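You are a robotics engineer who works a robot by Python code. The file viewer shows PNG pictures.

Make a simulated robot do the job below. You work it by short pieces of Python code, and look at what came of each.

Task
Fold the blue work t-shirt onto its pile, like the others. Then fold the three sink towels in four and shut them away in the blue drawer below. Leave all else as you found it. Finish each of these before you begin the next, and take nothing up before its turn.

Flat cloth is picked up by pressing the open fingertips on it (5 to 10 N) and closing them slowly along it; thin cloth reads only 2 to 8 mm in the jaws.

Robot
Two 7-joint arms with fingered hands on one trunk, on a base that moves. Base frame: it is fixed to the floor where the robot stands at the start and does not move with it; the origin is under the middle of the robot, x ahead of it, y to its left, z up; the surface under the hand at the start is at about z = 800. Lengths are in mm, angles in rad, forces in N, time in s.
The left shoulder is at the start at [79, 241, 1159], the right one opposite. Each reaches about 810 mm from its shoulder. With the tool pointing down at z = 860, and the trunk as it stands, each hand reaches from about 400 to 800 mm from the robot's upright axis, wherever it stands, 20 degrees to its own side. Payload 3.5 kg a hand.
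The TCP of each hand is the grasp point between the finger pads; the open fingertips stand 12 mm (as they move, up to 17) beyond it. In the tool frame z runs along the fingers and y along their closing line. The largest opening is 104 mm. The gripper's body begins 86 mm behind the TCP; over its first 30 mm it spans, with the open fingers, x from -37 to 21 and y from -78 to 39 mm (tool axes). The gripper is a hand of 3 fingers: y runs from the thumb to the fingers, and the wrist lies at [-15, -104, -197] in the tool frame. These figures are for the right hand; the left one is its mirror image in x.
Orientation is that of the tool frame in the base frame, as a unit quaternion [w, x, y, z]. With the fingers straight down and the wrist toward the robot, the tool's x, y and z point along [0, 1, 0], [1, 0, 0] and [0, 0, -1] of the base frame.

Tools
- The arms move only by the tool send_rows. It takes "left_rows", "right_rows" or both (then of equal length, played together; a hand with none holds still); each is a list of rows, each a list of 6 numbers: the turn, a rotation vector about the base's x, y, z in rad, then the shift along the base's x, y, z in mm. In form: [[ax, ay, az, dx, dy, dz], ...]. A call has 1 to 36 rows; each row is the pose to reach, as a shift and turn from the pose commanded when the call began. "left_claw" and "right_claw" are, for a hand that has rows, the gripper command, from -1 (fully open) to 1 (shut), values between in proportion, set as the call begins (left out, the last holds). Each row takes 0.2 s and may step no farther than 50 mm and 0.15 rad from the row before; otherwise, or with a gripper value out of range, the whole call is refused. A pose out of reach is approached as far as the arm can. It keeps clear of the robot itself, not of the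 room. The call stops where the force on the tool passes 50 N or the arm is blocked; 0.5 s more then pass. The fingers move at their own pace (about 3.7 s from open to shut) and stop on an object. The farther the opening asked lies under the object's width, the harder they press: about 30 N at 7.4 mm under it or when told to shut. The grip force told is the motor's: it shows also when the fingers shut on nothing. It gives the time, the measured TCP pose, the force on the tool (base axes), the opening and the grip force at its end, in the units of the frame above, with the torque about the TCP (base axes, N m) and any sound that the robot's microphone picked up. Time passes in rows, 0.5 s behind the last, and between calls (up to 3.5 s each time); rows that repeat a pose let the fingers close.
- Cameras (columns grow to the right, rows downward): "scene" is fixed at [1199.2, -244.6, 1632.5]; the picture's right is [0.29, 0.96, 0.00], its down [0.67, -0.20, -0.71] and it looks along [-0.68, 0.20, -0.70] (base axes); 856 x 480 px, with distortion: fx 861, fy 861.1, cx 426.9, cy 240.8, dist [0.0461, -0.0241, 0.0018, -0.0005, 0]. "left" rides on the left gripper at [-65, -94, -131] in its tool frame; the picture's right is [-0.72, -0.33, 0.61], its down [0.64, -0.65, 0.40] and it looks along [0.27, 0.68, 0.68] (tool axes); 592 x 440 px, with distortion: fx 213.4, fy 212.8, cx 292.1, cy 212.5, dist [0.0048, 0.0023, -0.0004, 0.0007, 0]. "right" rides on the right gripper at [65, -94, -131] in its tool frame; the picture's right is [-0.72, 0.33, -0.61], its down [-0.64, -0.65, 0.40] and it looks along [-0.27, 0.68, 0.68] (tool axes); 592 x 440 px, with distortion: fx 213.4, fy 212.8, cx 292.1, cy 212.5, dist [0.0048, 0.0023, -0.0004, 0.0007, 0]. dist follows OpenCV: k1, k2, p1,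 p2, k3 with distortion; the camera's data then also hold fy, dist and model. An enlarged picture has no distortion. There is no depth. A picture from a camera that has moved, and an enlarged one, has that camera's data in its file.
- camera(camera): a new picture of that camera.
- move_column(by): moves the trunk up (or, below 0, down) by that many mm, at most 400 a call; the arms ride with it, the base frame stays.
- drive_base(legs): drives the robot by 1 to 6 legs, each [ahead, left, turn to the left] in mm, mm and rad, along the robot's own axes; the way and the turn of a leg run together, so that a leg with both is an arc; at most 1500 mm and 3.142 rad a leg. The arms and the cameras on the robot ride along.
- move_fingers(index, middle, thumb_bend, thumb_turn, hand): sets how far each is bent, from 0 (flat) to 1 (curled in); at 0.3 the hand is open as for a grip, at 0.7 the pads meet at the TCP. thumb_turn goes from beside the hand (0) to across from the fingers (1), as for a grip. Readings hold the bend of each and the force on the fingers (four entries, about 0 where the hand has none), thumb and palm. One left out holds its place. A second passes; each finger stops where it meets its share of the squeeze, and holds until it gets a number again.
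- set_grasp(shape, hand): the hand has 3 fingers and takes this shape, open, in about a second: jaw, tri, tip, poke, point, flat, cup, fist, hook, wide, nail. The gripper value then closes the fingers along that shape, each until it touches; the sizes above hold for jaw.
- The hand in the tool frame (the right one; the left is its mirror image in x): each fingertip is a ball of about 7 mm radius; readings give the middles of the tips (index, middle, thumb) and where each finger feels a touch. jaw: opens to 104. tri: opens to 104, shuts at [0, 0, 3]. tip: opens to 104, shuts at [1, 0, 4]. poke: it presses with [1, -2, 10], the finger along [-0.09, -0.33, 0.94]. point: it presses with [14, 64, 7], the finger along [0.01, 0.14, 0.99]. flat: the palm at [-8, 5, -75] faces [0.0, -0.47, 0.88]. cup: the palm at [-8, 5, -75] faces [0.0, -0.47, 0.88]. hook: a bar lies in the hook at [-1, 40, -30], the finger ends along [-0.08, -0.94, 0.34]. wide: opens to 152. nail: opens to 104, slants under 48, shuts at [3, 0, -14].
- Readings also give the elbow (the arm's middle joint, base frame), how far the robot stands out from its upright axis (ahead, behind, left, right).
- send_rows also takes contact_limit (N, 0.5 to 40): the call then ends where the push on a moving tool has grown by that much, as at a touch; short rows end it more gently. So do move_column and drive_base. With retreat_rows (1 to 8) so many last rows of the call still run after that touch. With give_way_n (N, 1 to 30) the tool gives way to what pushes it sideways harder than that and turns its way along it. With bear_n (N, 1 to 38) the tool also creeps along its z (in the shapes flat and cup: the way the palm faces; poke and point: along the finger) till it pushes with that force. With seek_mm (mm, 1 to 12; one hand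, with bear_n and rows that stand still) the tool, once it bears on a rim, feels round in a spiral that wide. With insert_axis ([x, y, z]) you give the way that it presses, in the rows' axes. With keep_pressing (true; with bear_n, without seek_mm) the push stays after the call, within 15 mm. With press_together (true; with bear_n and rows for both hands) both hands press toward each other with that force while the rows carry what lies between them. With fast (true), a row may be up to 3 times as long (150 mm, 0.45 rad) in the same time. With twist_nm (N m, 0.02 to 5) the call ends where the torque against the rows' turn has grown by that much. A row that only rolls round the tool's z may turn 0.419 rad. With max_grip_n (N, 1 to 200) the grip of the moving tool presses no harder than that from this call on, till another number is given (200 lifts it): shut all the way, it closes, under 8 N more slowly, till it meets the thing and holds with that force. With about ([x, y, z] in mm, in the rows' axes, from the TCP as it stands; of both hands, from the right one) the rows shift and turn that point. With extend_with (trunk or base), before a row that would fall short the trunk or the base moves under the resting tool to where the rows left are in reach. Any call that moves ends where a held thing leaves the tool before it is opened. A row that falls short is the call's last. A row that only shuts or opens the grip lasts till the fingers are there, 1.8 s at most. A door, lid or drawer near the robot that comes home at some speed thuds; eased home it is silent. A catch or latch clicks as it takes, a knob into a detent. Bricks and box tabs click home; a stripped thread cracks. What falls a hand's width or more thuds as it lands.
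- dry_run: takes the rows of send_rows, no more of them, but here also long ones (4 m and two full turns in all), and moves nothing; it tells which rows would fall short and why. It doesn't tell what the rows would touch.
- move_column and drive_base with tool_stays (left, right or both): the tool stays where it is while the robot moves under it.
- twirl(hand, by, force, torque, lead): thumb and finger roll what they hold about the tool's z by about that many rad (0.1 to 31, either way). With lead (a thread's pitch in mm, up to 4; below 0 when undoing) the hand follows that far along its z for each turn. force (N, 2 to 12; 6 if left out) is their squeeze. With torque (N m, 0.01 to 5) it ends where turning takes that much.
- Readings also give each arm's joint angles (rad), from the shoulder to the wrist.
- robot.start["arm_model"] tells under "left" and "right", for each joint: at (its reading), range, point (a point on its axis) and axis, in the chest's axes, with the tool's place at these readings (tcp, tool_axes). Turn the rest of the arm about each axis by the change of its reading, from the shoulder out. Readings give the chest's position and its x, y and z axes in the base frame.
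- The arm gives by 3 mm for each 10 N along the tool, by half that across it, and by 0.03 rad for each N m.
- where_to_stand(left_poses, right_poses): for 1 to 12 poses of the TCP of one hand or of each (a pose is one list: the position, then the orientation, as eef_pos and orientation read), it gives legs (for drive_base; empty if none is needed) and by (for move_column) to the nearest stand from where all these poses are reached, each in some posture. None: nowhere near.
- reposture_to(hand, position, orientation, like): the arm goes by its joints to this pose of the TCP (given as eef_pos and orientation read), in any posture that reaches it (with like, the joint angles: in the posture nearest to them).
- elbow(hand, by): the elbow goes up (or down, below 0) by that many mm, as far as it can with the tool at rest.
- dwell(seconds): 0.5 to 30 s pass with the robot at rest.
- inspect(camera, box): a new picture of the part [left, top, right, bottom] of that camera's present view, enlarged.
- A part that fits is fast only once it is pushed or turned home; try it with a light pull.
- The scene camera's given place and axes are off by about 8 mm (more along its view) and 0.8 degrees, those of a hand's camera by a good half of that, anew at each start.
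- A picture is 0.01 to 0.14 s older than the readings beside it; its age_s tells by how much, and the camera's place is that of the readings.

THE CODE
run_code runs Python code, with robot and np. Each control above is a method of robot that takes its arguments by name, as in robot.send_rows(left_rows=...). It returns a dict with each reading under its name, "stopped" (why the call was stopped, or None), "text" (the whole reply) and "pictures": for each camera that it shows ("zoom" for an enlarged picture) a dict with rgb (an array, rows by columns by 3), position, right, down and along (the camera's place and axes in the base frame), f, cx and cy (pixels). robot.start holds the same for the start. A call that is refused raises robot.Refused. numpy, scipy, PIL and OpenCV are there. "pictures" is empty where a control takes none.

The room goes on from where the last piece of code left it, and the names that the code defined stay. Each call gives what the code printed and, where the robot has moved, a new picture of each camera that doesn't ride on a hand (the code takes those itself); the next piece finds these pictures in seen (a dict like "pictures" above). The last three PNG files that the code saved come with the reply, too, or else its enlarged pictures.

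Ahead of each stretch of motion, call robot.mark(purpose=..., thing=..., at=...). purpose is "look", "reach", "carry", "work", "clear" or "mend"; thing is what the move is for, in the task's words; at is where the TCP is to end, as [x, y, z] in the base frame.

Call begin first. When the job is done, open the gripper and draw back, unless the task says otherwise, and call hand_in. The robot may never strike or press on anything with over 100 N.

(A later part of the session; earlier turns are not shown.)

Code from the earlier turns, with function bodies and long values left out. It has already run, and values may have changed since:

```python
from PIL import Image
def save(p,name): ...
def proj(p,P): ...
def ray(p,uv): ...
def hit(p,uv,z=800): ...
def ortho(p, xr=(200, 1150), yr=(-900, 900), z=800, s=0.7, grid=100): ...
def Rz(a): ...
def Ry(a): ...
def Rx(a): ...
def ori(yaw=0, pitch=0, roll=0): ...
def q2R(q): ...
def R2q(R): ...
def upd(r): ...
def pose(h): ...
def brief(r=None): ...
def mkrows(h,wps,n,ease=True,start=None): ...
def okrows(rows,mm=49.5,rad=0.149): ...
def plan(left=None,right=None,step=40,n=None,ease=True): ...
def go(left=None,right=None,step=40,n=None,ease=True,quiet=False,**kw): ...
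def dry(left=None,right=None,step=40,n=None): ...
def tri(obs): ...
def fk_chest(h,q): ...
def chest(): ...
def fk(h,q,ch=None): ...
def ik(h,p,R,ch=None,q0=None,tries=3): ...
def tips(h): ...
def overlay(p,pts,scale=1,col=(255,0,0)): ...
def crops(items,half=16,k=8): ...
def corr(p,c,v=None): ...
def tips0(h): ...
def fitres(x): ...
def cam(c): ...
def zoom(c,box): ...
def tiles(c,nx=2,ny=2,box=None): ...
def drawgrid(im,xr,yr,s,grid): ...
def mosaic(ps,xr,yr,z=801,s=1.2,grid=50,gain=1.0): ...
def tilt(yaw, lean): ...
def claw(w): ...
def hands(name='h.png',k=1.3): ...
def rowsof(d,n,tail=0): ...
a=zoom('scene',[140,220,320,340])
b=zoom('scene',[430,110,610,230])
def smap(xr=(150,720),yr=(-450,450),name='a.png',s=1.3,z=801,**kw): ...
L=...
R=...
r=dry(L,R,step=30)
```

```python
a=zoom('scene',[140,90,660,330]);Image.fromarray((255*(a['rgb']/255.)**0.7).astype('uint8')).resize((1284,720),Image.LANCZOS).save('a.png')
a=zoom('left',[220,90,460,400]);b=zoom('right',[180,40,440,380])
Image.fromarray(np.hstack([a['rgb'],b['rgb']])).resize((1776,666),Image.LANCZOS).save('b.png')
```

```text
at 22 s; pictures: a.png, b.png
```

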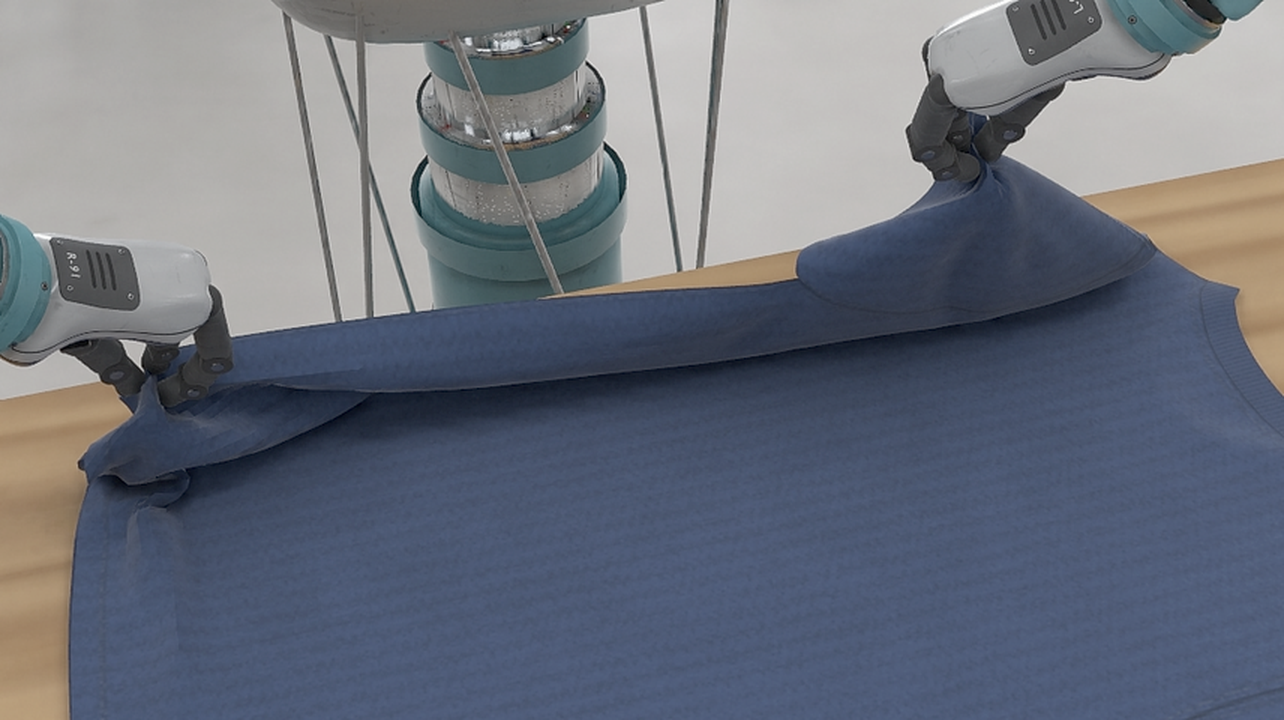

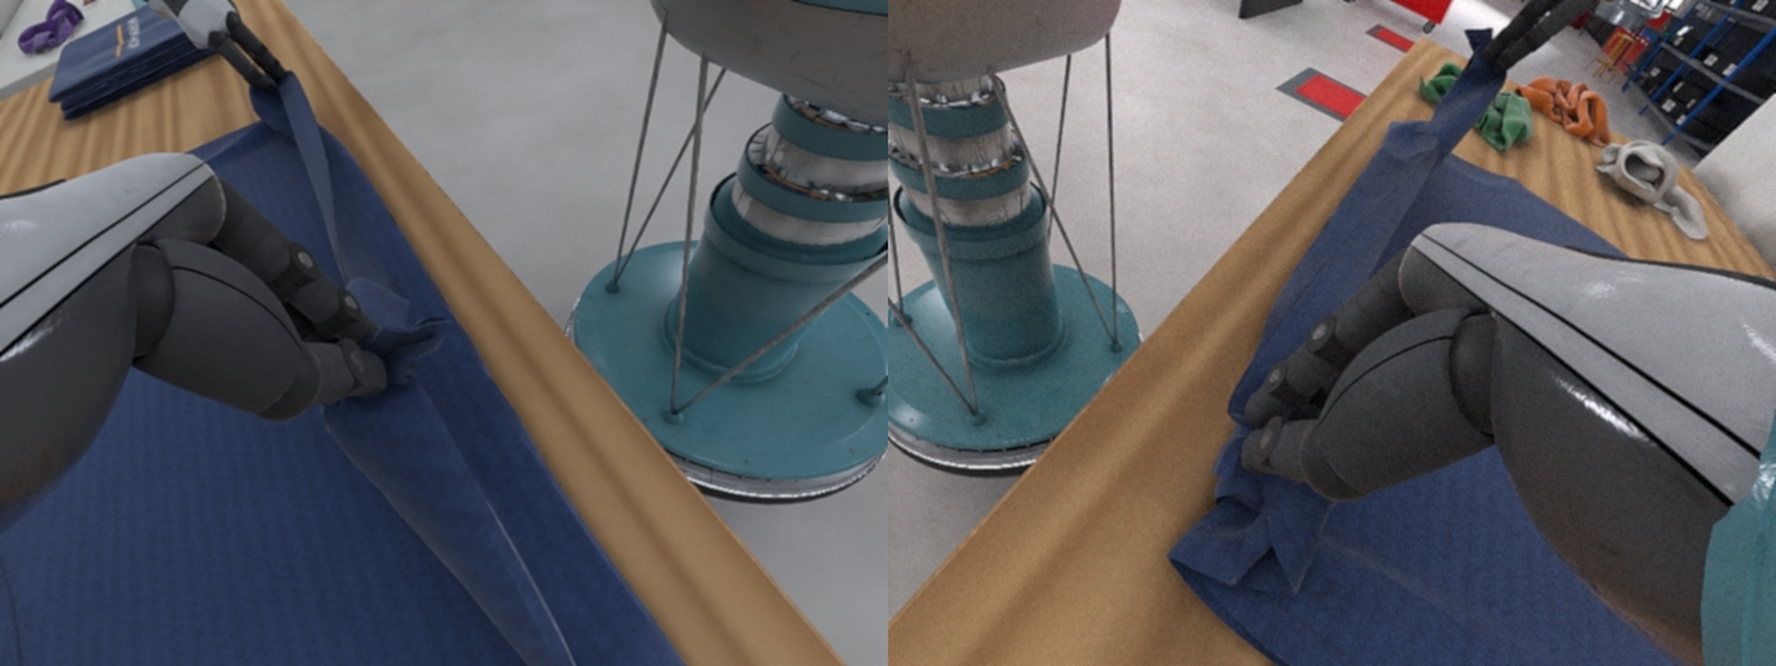

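```python
r=upd(robot.drive_base(legs=[[265,0,0]],tool_stays='both'));brief(r)
L=[([420,150,915],tilt(-90,-42)),([462,152,862],tilt(-90,-60))]
R=[([350,-292,865],tilt(90,-42)),([368,-294,842],tilt(90,-60))]
r=dry(L,R,step=30)
if 'every row is in reach' in r['text']:
    go(L,R,step=30)
    smap(gain=1.3);hands()
```

```text
left [345.7 144.4 954.7] z [-0.38 -0.   -0.93] y [ 0. -1. -0.] F [0.8, 0.9, 0.9] w 0.0 g 29.3 q [1.225, 1.063, -1.105, 2.32, 1.962, -1.255, -0.3]
right [ 307.4 -282.7  877.7] z [-0.38 -0.   -0.93] y [-0.  1.  0.] F [0.2, 1.1, 0.5] w 0.0 g 29.8 q [1.791, 1.555, -2.039, 2.241, 2.094, -1.162, -1.007]
t 27.4 base [73.0, -1.2, 0.006] chest [130.9, 0.6, 1163.7] [0.9865, 0.0031, -0.1636] [-258.0, 496.0]
every row is in reach
left fingertips at the last pose, as now bent (base frame): [[455.0, 149.0, 865.0], [462.0, 149.0, 852.0], [457.0, 163.0, 861.0]]
right fingertips at the last pose, as now bent (base frame): [[361.0, -294.0, 847.0], [369.0, -290.0, 829.0], [364.0, -307.0, 839.0]]
left [461.2 152.3 861.8] z [-0.87  0.   -0.5 ] y [-0. -1. -0.] F [0.4, 1.5, 1.4] w 0.0 g 29.5 q [1.171, 0.494, -1.237, 1.028, 2.199, -1.803, -0.684]
right [ 367.2 -294.2  841.8] z [-0.87  0.   -0.5 ] y [ 0.  1. -0.] F [-0.3, 2.5, 2.2] w 0.0 g 30.1 q [1.504, 0.955, -2.049, 1.379, 2.569, -1.588, -1.101]
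t 30.7 base [73.1, -1.2, 0.006] chest [131.2, 0.7, 1163.7] [0.9865, 0.0031, -0.1638] [-258.0, 496.0]
at 31 s; pictures: scene, a.png, h.png
```

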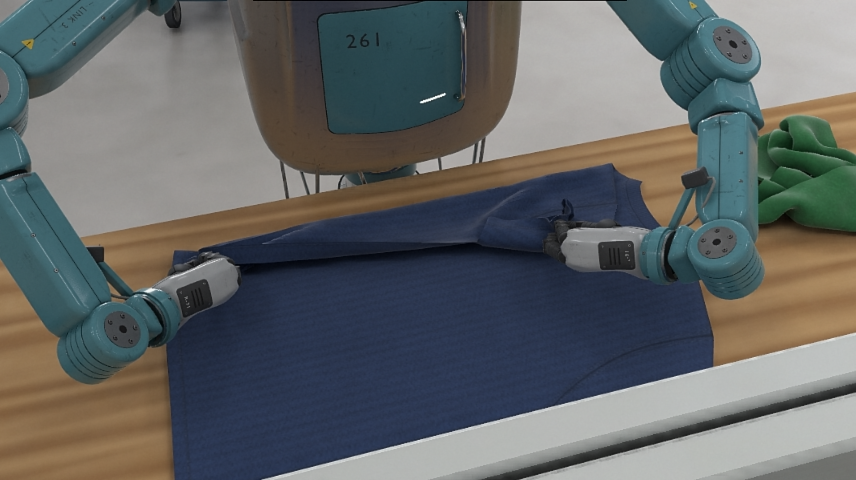

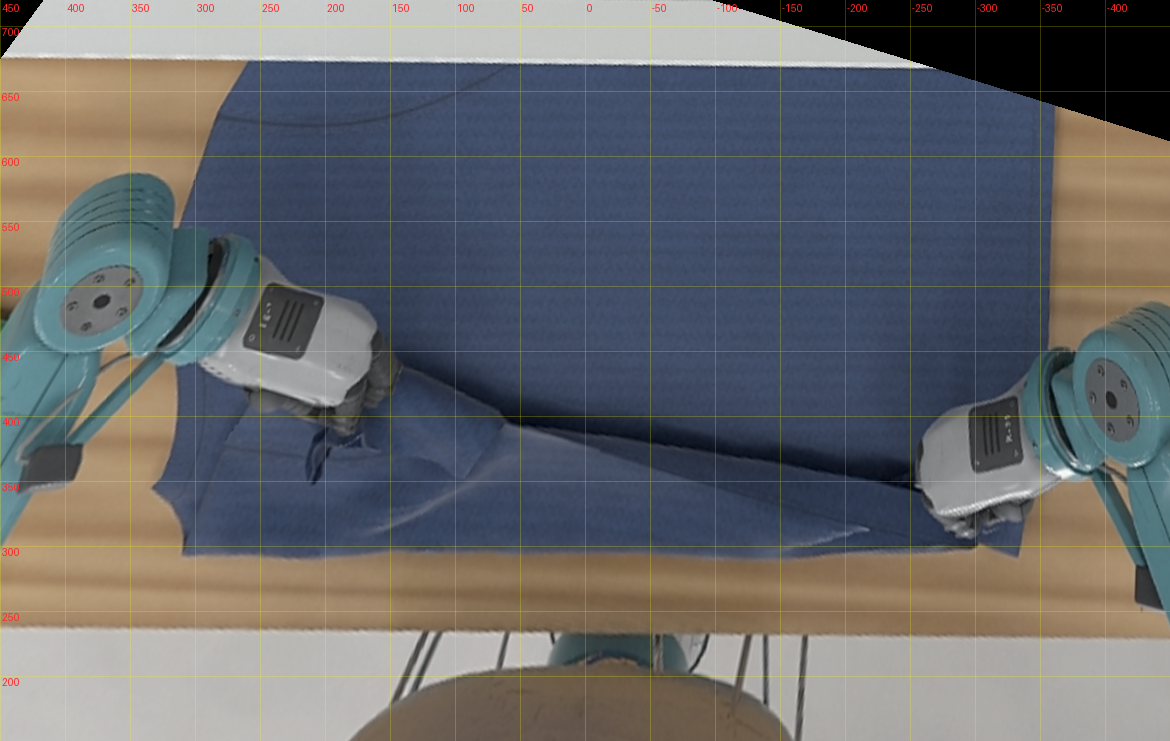

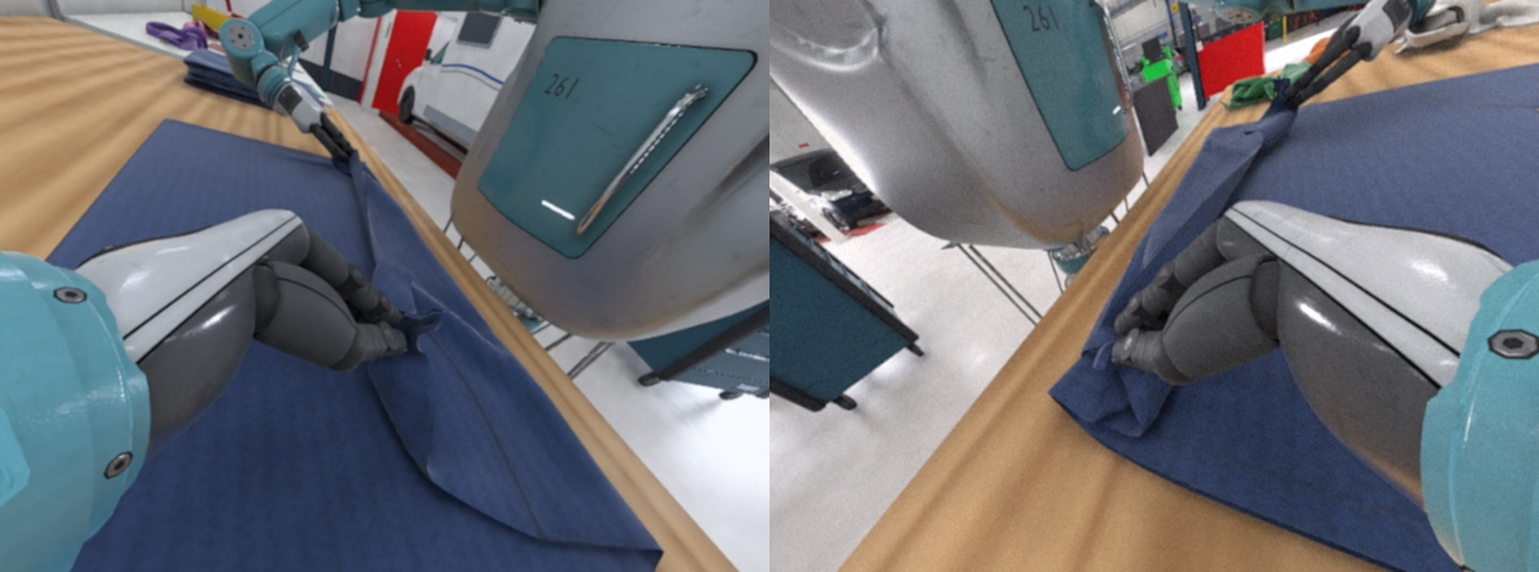

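```python
go([([462,154,832],tilt(-90,-60))],[([366,-296,830],tilt(90,-60))],n=3)
robot.mark(purpose='clear',thing='blue work t-shirt',at=[520,170,900])
r=upd(robot.send_rows(left_rows=rowsof([0,14,0],5,0),right_rows=rowsof([0,-14,0],5,0),left_claw=claw(40),right_claw=claw(40)));brief(r)
hands()
```

```text
left [461.5 153.6 832.3] z [-0.87 -0.   -0.5 ] y [ 0. -1.  0.] F [0.4, 1.5, 3.2] w 0.0 g 29.9 q [1.14, 0.442, -1.244, 0.902, 2.162, -1.819, -0.78]
right [ 366.  -295.2  830.6] z [-0.87  0.   -0.5 ] y [0. 1. 0.] F [-0.1, 2.9, 3.6] w 0.0 g 30.2 q [1.471, 0.937, -2.046, 1.342, 2.567, -1.588, -1.126]
t 31.7 base [73.1, -1.2, 0.006] chest [131.2, 0.7, 1163.7] [0.9865, 0.0031, -0.1638] [-258.0, 496.0]
left [461.7 167.8 832.2] z [-0.87 -0.   -0.5 ] y [ 0. -1.  0.] F [-0.1, 1.2, 1.9] w 39.4 g 0.1 q [1.157, 0.469, -1.288, 0.895, 2.194, -1.822, -0.813]
right [ 366.1 -309.9  830.5] z [-0.87  0.   -0.5 ] y [0. 1. 0.] F [-0.1, 2.3, 2.7] w 41.6 g 0.1 q [1.464, 0.951, -2.04, 1.311, 2.557, -1.623, -1.152]
t 33.0 base [73.1, -1.2, 0.006] chest [131.2, 0.6, 1163.8] [0.9865, 0.0031, -0.1637] [-258.0, 496.0]
at 33 s; pictures: scene, h.png
```

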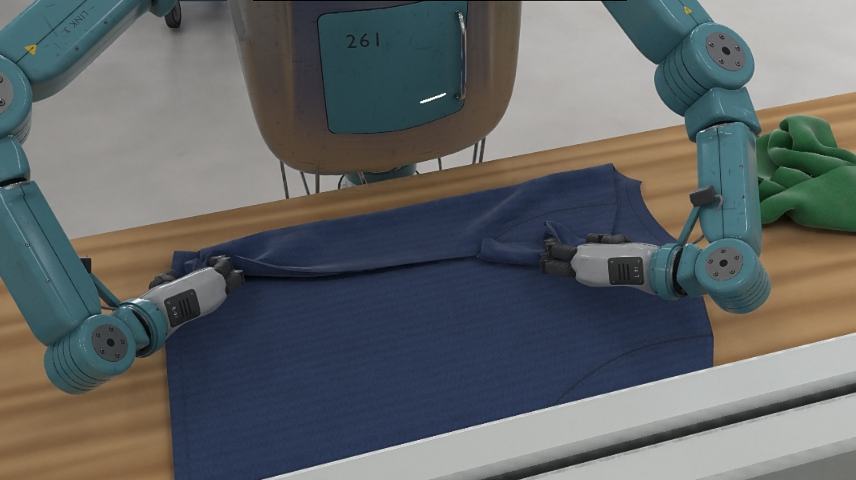

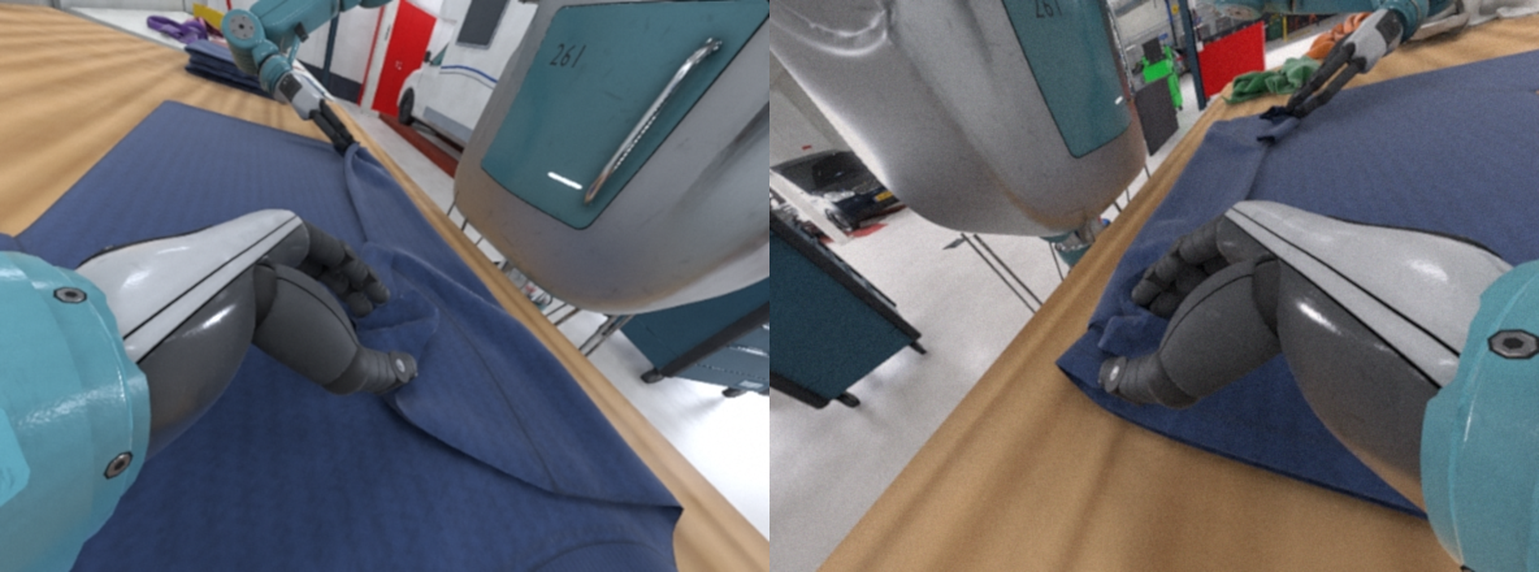

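```python
robot.mark(purpose='clear',thing='blue work t-shirt',at=[640,190,930])
L=[([500,172,870],tilt(-90,-50)),([640,190,930],tilt(-90,5))]
R=[([405,-314,868],tilt(90,-50)),([590,-330,920],tilt(90,0))]
r=dry(L,R,step=42)
if 'every row is in reach' in r['text']:
    go(L,R,step=42)
    mosaic(tiles('scene',2,1,[120,120,760,400]),(220,720),(-450,450),s=1.5,gain=1.4).save('a.png');hands()
```

```text
every row is in reach
left fingertips at the last pose, as now bent (base frame): [[635.0, 163.0, 926.0], [652.0, 163.0, 927.0], [641.0, 218.0, 927.0]]
right fingertips at the last pose, as now bent (base frame): [[584.0, -303.0, 916.0], [601.0, -303.0, 916.0], [590.0, -358.0, 917.0]]
left [640.3 190.  930.6] z [ 0.09  0.   -1.  ] y [ 0. -1. -0.] F [0.3, 1.2, 0.7] w 39.4 g 0.0 q [1.419, 0.698, -1.14, 1.33, 1.792, -1.321, -1.073]
right [ 590.1 -330.2  919.9] z [ 0.   -0.01 -1.  ] y [-0.    1.   -0.01] F [0.2, 0.8, -0.4] w 41.3 g 0.0 q [1.778, 1.025, -1.784, 1.311, 2.283, -1.272, -1.445]
t 35.5 base [73.1, -1.2, 0.006] chest [131.3, 0.6, 1163.4] [0.9864, 0.0031, -0.164] [-258.0, 496.0]
at 36 s; pictures: scene, a.png, h.png
```

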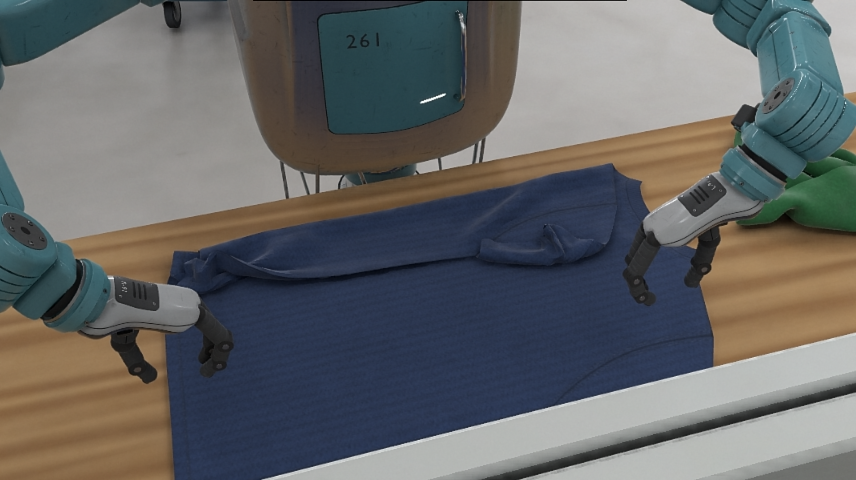

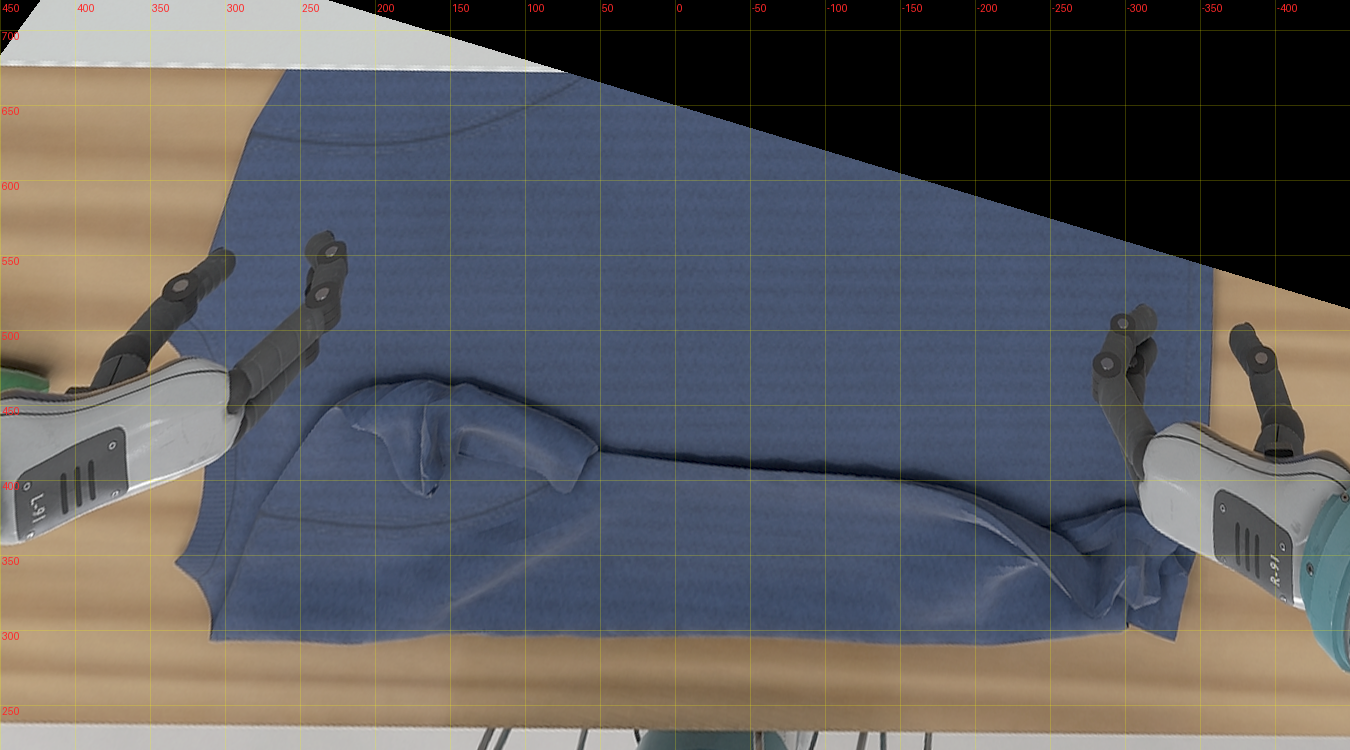

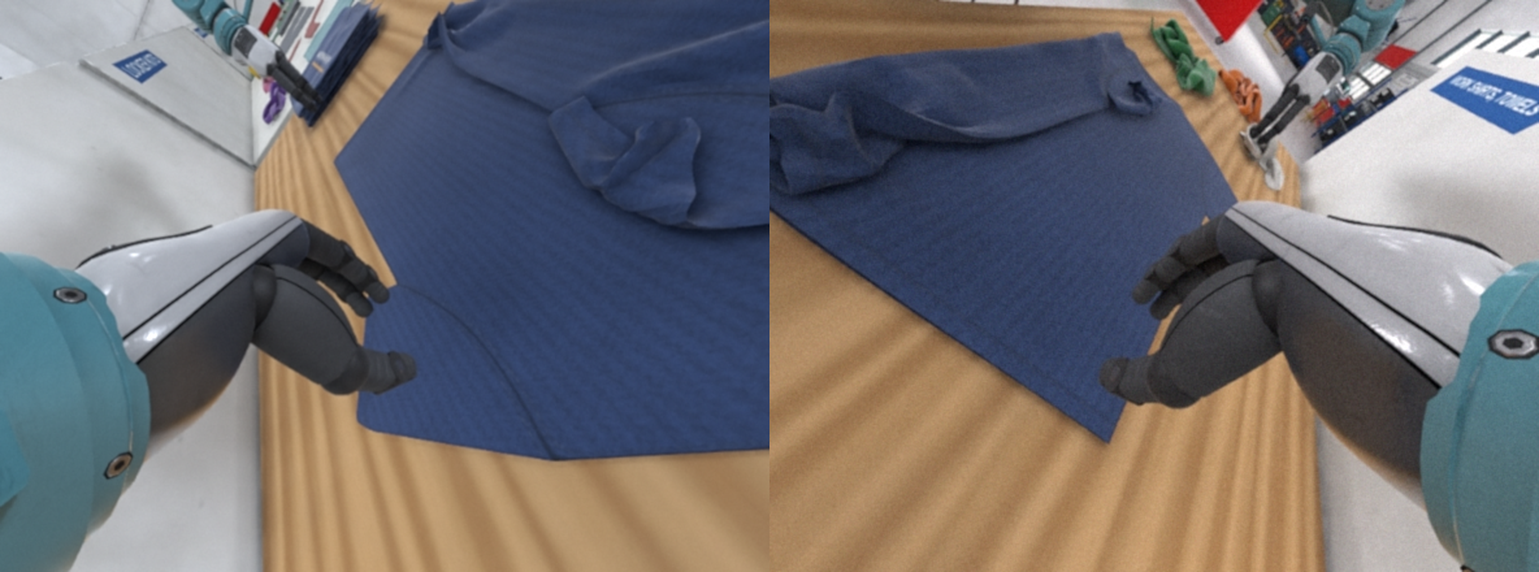

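```python
def g(p,gam=0.65): return (255*(p['rgb']/255.)**gam).astype('uint8')
a=zoom('scene',[150,215,300,310]);b=zoom('scene',[470,185,630,280])
Image.fromarray(np.hstack([g(a),g(b)])).save('a.png')
c=zoom('right',[0,40,170,180]);d=zoom('left',[410,50,580,190])
Image.fromarray(np.hstack([g(c),g(d)])).resize((1657,621),Image.LANCZOS).save('b.png')
ims=[mosaic(tiles('left',2,2,[220,0,592,400]),(400,850),(-420,350),s=1.1,gain=1.3),mosaic(tiles('right',2,2,[0,0,380,400]),(400,850),(-420,350),s=1.1,gain=1.3)]
Image.fromarray(np.vstack([np.array(i) for i in ims])).save('c.png')
```

```text
at 36 s; pictures: a.png, b.png, c.png
```

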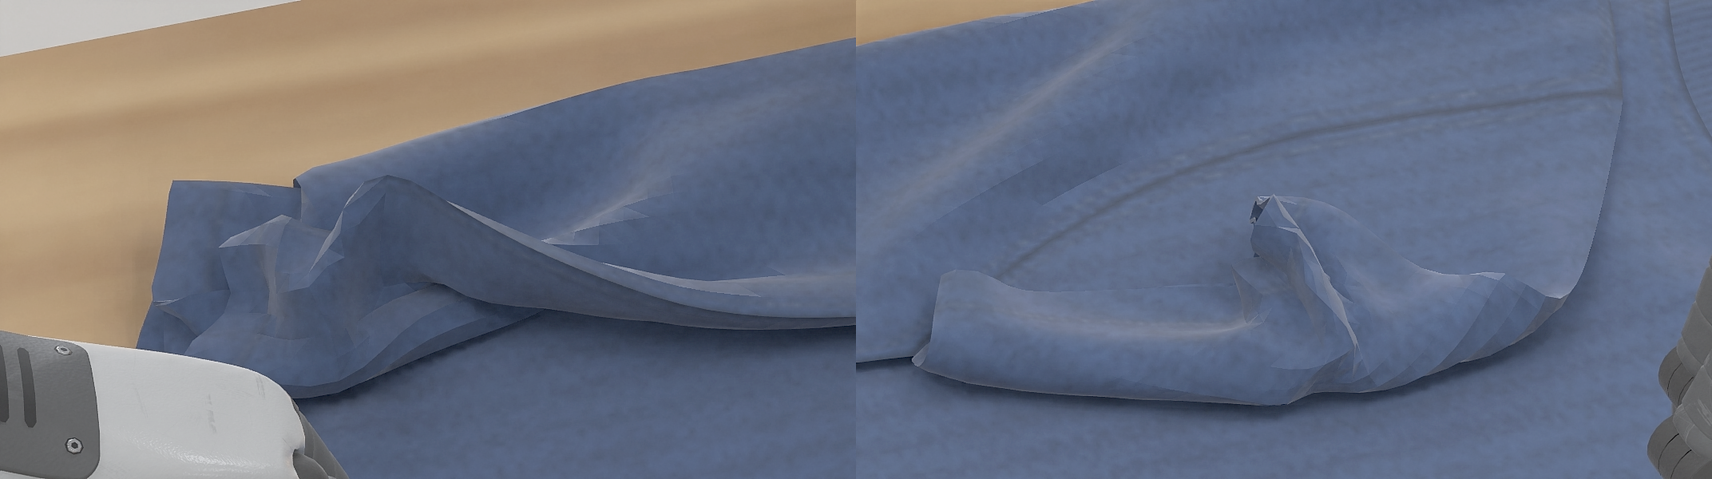

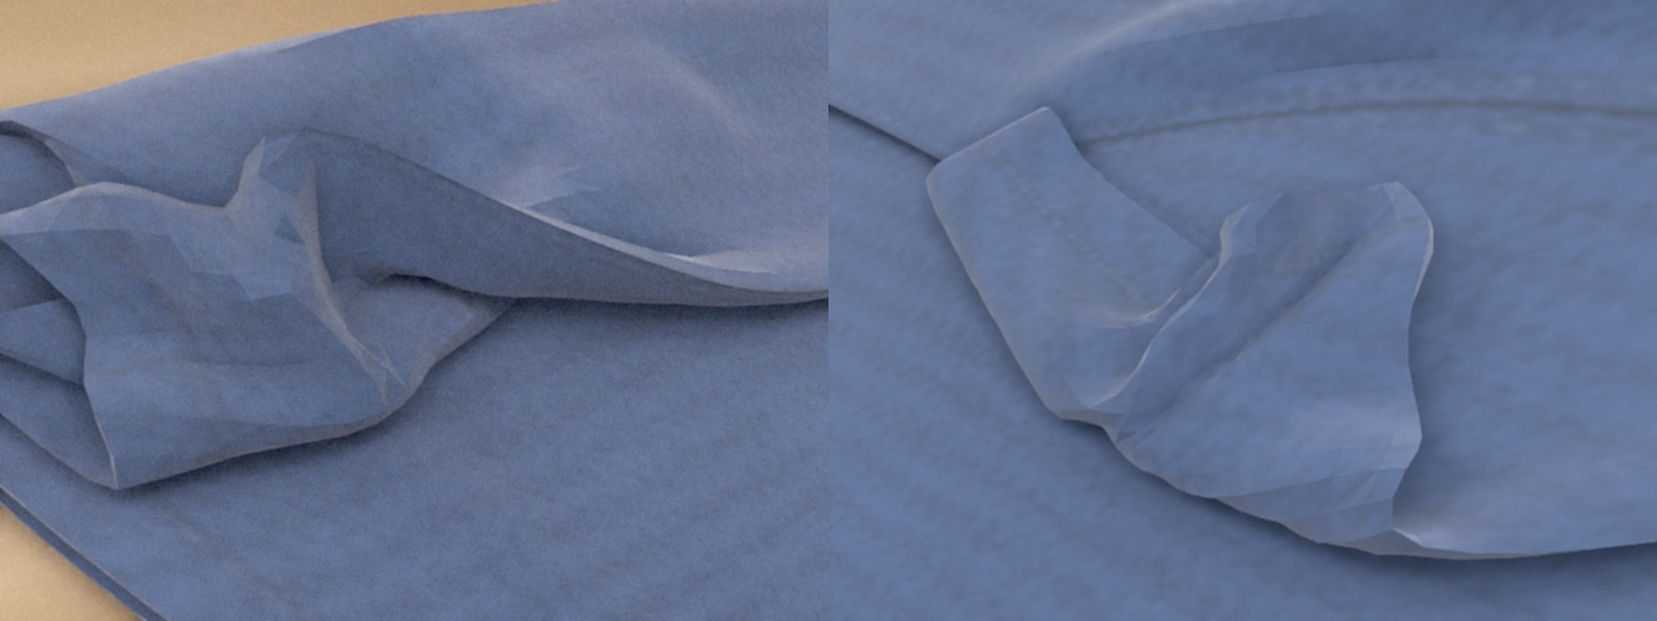

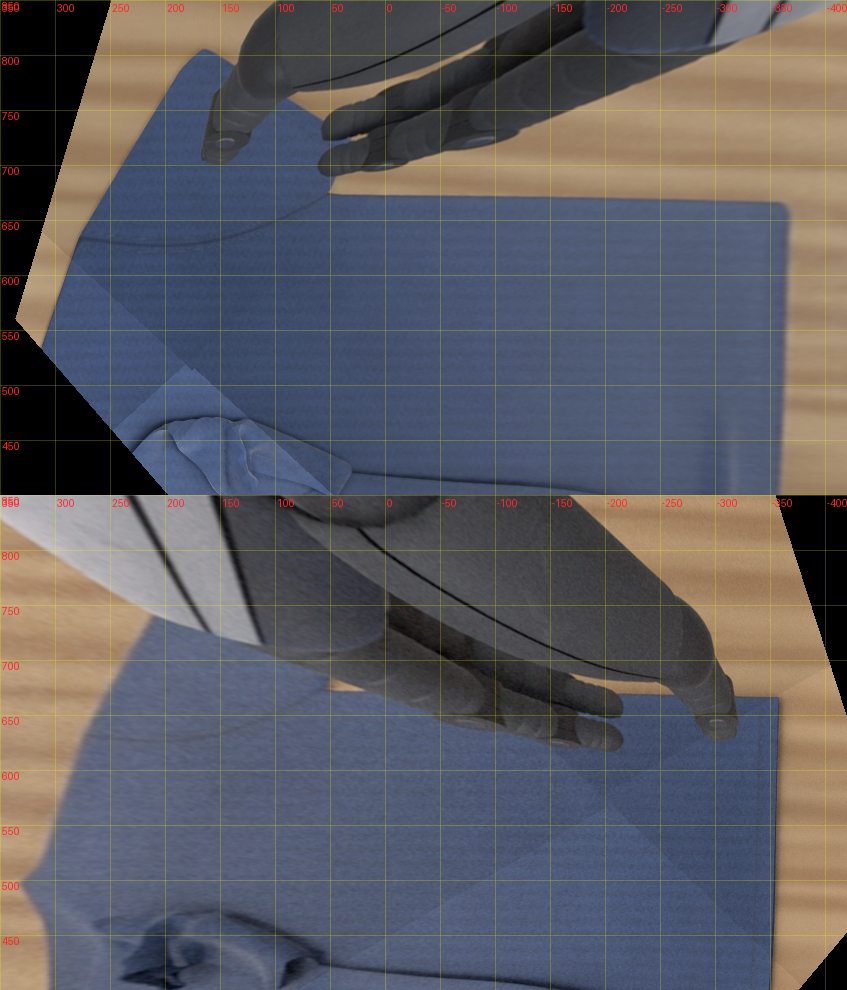

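```python
print('sleeve tip',tri([(b,(406,197)),(d,(404,131))]))
print('cuff corner',tri([(b,(85,272)),(d,(1045/1.4-592,107/1.4))]))
print('cuff fold end',tri([(b,(60,355)),(d,(928/1.4-592,178/1.4))]))
print('top edge peak',tri([(b,(1497-856,273)),(d,(1420/1.4-592,440/1.4))]))
print('hem tip',tri([(a,(220,246)),(c,(-2,168))]))
print('hem 2',tri([(a,(283,215)),(c,(95/1.4,183/1.4))]))
print('hem peak',tri([(a,(385,177)),(c,(300/1.4,128/1.4))]))
print('fold pt',tri([(a,(295,178)),(c,(5/1.4,122/1.4))]))
print('flap edge',tri([(a,(540,313)),(c,(518/1.4,300/1.4))]))
```

```text
sleeve tip (array([411.5506, 152.371 , 825.2997]), [array([-1.2, -2.4]), array([-1.4,  2.9])])
cuff corner (array([409.8131,  62.7257, 819.9256]), [array([0.2, 0.5]), array([ 0.2, -0.5])])
cuff fold end (array([434.5554,  47.347 , 817.0482]), [array([0.4, 0.9]), array([ 0.2, -0.7])])
top edge peak (array([456.4545, 198.7483, 827.5397]), [array([-5.6, -7.6]), array([-4.2,  9.8])])
hem tip (array([ 348.2158, -320.2014,  828.3517]), [array([ 0.4, -4.9]), array([3.1, 5.7])])
hem 2 (array([ 346.496 , -303.3886,  832.9702]), [array([ 0.1, -4.9]), array([3.1, 5.6])])
hem peak (array([ 357.2373, -276.1995,  848.9336]), [array([-0.1, -4.7]), array([2.5, 5.2])])
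fold pt (array([ 324.2168, -299.781 ,  823.8499]), [array([-0.1, -4.5]), array([3.4, 5.4])])
flap edge (array([ 374.0322, -245.6469,  806.9097]), [array([ 0.7, -5.2]), array([1.2, 4.3])])
at 36 s; pictures: none, as the robot has not moved
```

```python
for yl,yr in((0,0),(-15,15),(-25,25)):
  for pt in (0,-10):
    a_=ik('left',np.array([420,153,825.]),ori(yl,pt));b_=ik('right',np.array([356,-308,830.]),ori(yr,pt))
    print(yl,pt,round(a_[0]),a_[1].round(2),round(b_[0]),b_[1].round(2))
L=[([470,165,900],ori(-30,-3)),([420,153,826],ori(-15,-8))]
R=[([420,-315,900],ori(35,-3)),([356,-308,831],ori(20,-8))]
r=dry(L,R)
```

```text
0 0 7 [ 1.1   0.83 -1.63  2.51  0.26 -1.67  1.63] 45 [ 0.39  1.7  -1.16  2.51  0.   -0.77  1.63]
0 -10 0 [ 1.17  0.84 -1.56  2.47  0.55 -1.62  1.59] 33 [ 0.69  1.63 -1.21  2.51  0.57 -0.92  1.25]
-15 0 9 [ 1.59  0.86 -2.13  2.51  0.29 -1.3   1.7 ] 28 [ 0.2   1.81 -1.    2.51 -0.08 -0.55  1.56]
-15 -10 0 [ 1.05  0.91 -1.41  2.47  0.56 -1.49  1.24] 22 [ 0.61  1.69 -1.14  2.51  0.64 -0.76  0.97]
-25 0 5 [ 1.66  0.92 -2.19  2.51  0.28 -1.12  1.54] 16 [ 0.14  1.87 -0.93  2.51 -0.12 -0.43  1.49]
-25 -10 0 [ 1.04  0.94 -1.38  2.45  0.62 -1.38  1.04] 13 [ 0.57  1.72 -1.1   2.51  0.72 -0.68  0.76]
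right hand would fall short: row 10, 11, 12 (row 10: joint 4 at its end (1 is at the shoulder); short by 19.0 mm and 0.07 rad; the last pose is in reach with the trunk moved by 50.0 mm; with extend_with the robot looks for a place from which the rows are in reach)
left fingertips at the last pose, as now bent (base frame): [[444.0, 140.0, 818.0], [448.0, 157.0, 818.0], [393.0, 160.0, 826.0]]
right fingertips at the last pose, as now bent (base frame): [[379.0, -293.0, 823.0], [384.0, -309.0, 823.0], [329.0, -317.0, 832.0]]
at 36 s; pictures: scene
```

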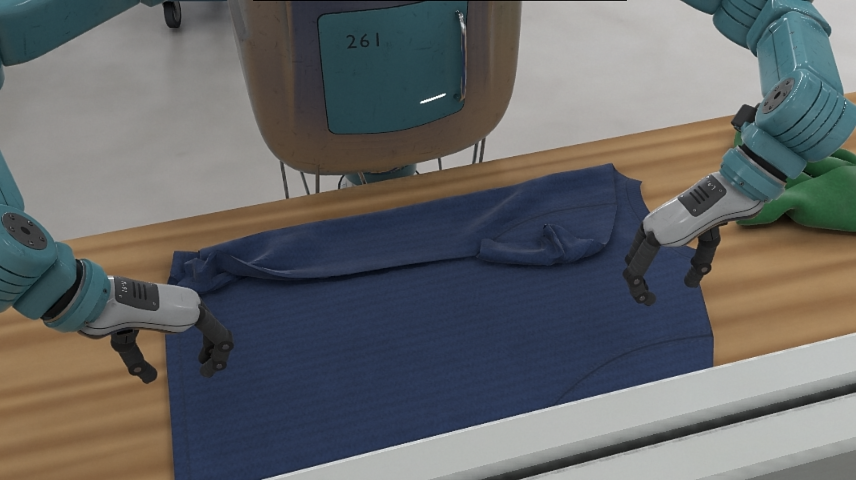

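```python
robot.mark(purpose='mend',thing='blue work t-shirt: curled sleeve tip and hem corner',at=[420,153,826])
r=upd(robot.drive_base(legs=[[-55,0,0]]))
L=[([440,160,885],ori(-15,0)),([418,155,850],ori(0,0))]
R=[([385,-312,890],ori(30,0)),([354,-308,858],ori(12,-4))]
r=dry(L,R)
if 'every row is in reach' in r['text']:
    go(L,R,left_claw=claw(38),right_claw=claw(38))
    a=zoom('scene',[130,200,300,310]);b=zoom('scene',[470,175,640,285])
    Image.fromarray(np.hstack([g(a),g(b)])).save('a.png');print(tips('left'),tips('right'))
    c=zoom('left',[220,170,400,350]);d=zoom('right',[190,170,370,350])
    Image.fromarray(np.hstack([g(c),g(d)])).resize((1657,621),Image.LANCZOS).save('b.png')
```

```text
right hand would fall short: row 12, 13, 14 (row 12: joint 4 at its end (1 is at the shoulder); short by 5.0 mm and 0.035 rad; the last pose is in reach with the trunk moved by 50.0 mm; with extend_with the robot looks for a place from which the rows are in reach)
left fingertips at the last pose, as now bent (base frame): [[445.0, 149.0, 846.0], [445.0, 166.0, 846.0], [390.0, 155.0, 847.0]]
right fingertips at the last pose, as now bent (base frame): [[379.0, -296.0, 852.0], [382.0, -313.0, 852.0], [326.0, -314.0, 857.0]]
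at 37 s; pictures: scene
```

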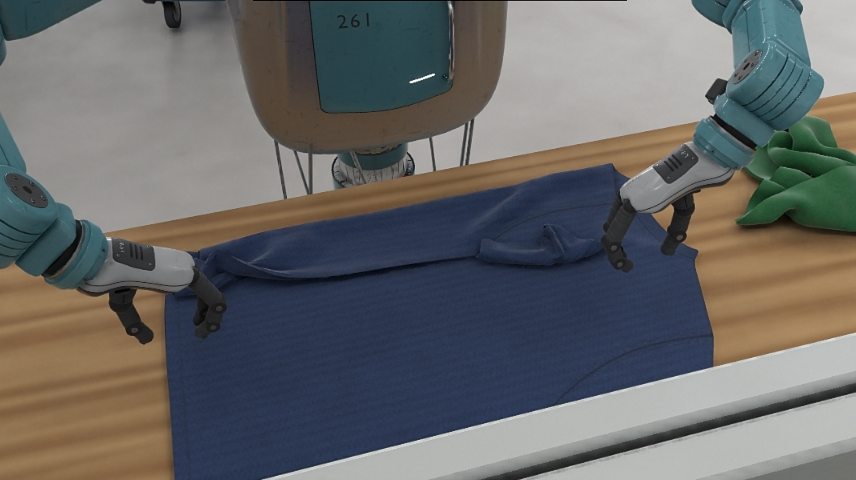

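```python
L=[([432,158,885],ori(-15,0)),([418,155,826],ori(0,0))]
R=[([372,-311,885],ori(35,-2)),([354,-310,832],ori(20,-4))]
r=dry(L,R)
def closeups(sb1,sb2):
    a=zoom('scene',sb1);b=zoom('scene',sb2)
    Image.fromarray(np.hstack([g(a),g(b)])).save('a.png')
    c=zoom('left',[220,170,400,350]);d=zoom('right',[190,170,370,350])
    Image.fromarray(np.hstack([g(c),g(d)])).resize((1657,621),Image.LANCZOS).save('b.png')
if 'every row is in reach' in r['text']:
    go(L,R,left_claw=claw(38),right_claw=claw(38))
    print(tips('left'),tips('right'))
    closeups([130,200,300,310],[470,175,640,285])
```

```text
every row is in reach
left fingertips at the last pose, as now bent (base frame): [[445.0, 149.0, 822.0], [445.0, 166.0, 822.0], [390.0, 155.0, 823.0]]
right fingertips at the last pose, as now bent (base frame): [[377.0, -295.0, 826.0], [383.0, -311.0, 826.0], [327.0, -319.0, 831.0]]
left [417.  155.  826.7] z [ 0. -0. -1.] y [ 1. -0.  0.] F [-0.3, 0.9, 1.1] w 38.4 g 0.1 q [0.958, 0.831, -1.342, 2.407, 0.311, -1.606, 1.419]
right [ 353.3 -310.4  832.5] z [-0.06 -0.02 -1.  ] y [ 0.94  0.34 -0.07] F [0.0, 0.7, -0.3] w 38.7 g 0.1 q [1.681, 1.667, -2.107, 2.485, 0.651, -0.763, 0.808]
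t 40.1 base [16.6, -0.2, 0.005] chest [78.5, 0.4, 1162.1] [0.9863, 0.0031, -0.1652] [-257.0, 497.0]
[[443.2958 148.9213 823.7201]
 [442.9474 165.6209 822.6949]
 [389.2139 155.3743 823.5816]] [[ 375.1105 -296.0242  827.1123]
 [ 380.7481 -312.2756  826.7248]
 [ 328.1604 -319.4925  831.362 ]]
at 40 s; pictures: scene, a.png, b.png
```

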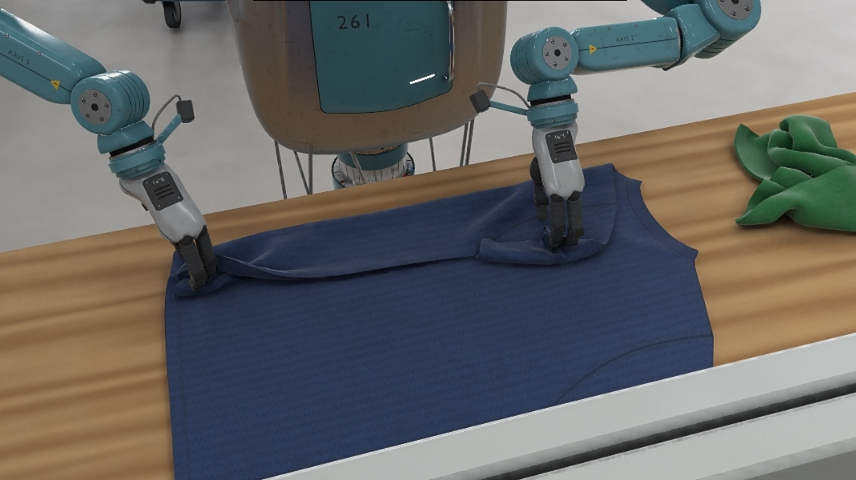

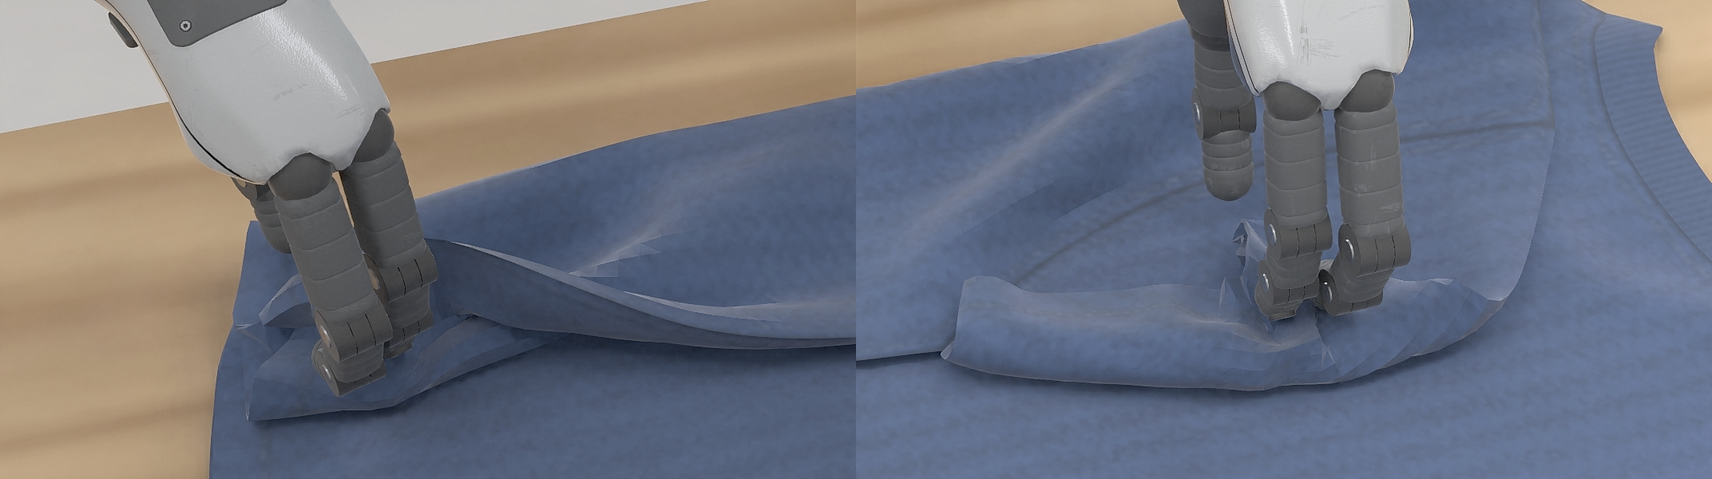

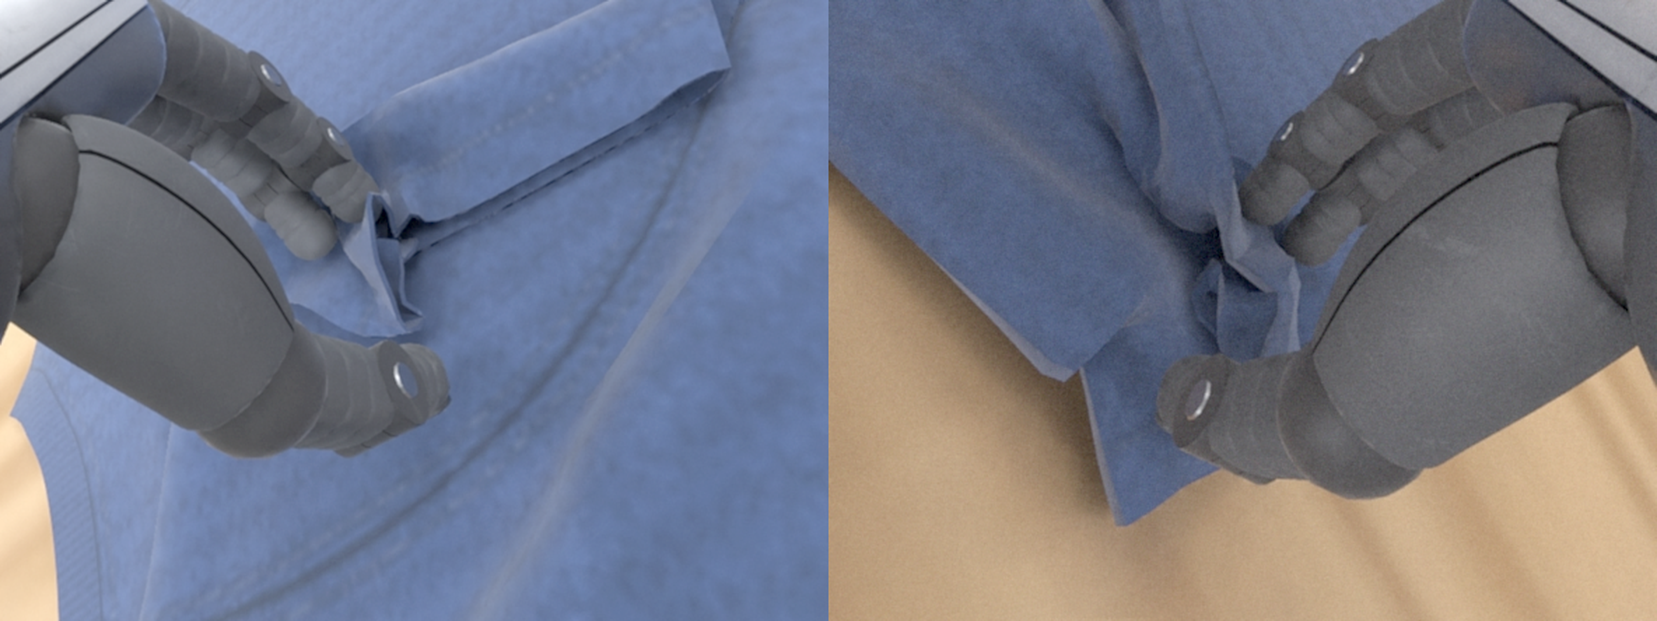

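```python
r=upd(robot.send_rows(left_rows=[[0,0,0,1+1.6*i,0,-3.5] for i in range(8)],right_rows=[[0,0,0,1+1.3*i,-0.4*i,-3.5] for i in range(8)],left_claw=1,right_claw=1));brief(r)
L=[([465,160,850],ori(0,-8)),([505,166,838],ori(0,-15))]
R=[([380,-322,848],ori(12,-10)),([398,-332,838],ori(5,-15))]
go(L,R,step=25)
closeups([110,200,320,330],[450,175,680,305])
```

```text
left [429.5 154.5 823.5] z [ 0. -0. -1.] y [ 1. -0.  0.] F [-0.5, 0.6, 1.7] w 0.0 g 29.7 q [0.981, 0.824, -1.349, 2.354, 0.326, -1.566, 1.408]
right [ 363.8 -312.7  829. ] z [-0.06 -0.02 -1.  ] y [ 0.94  0.34 -0.07] F [0.7, 0.6, -0.6] w 0.0 g 9.9 q [1.677, 1.63, -2.101, 2.442, 0.661, -0.744, 0.81]
t 42.3 base [16.6, -0.2, 0.005] chest [78.0, 0.5, 1163.4] [0.9865, 0.0031, -0.164] [-257.0, 497.0]
left [505.2 166.3 837.4] z [-0.26  0.   -0.97] y [ 0.97  0.   -0.26] F [-0.2, 1.2, 1.1] w 0.0 g 30.0 q [1.152, 0.709, -1.196, 1.929, 0.812, -1.518, 1.096]
right [ 398.  -331.5  838.5] z [-0.26 -0.02 -0.97] y [ 0.96  0.09 -0.26] F [-0.4, 1.4, 1.1] w 0.0 g 30.1 q [1.737, 1.452, -1.986, 2.285, 0.97, -1.009, 0.929]
t 44.3 base [16.6, -0.2, 0.005] chest [78.1, 0.6, 1163.4] [0.9864, 0.0031, -0.1641] [-257.0, 497.0]
at 45 s; pictures: scene, a.png, b.png
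```

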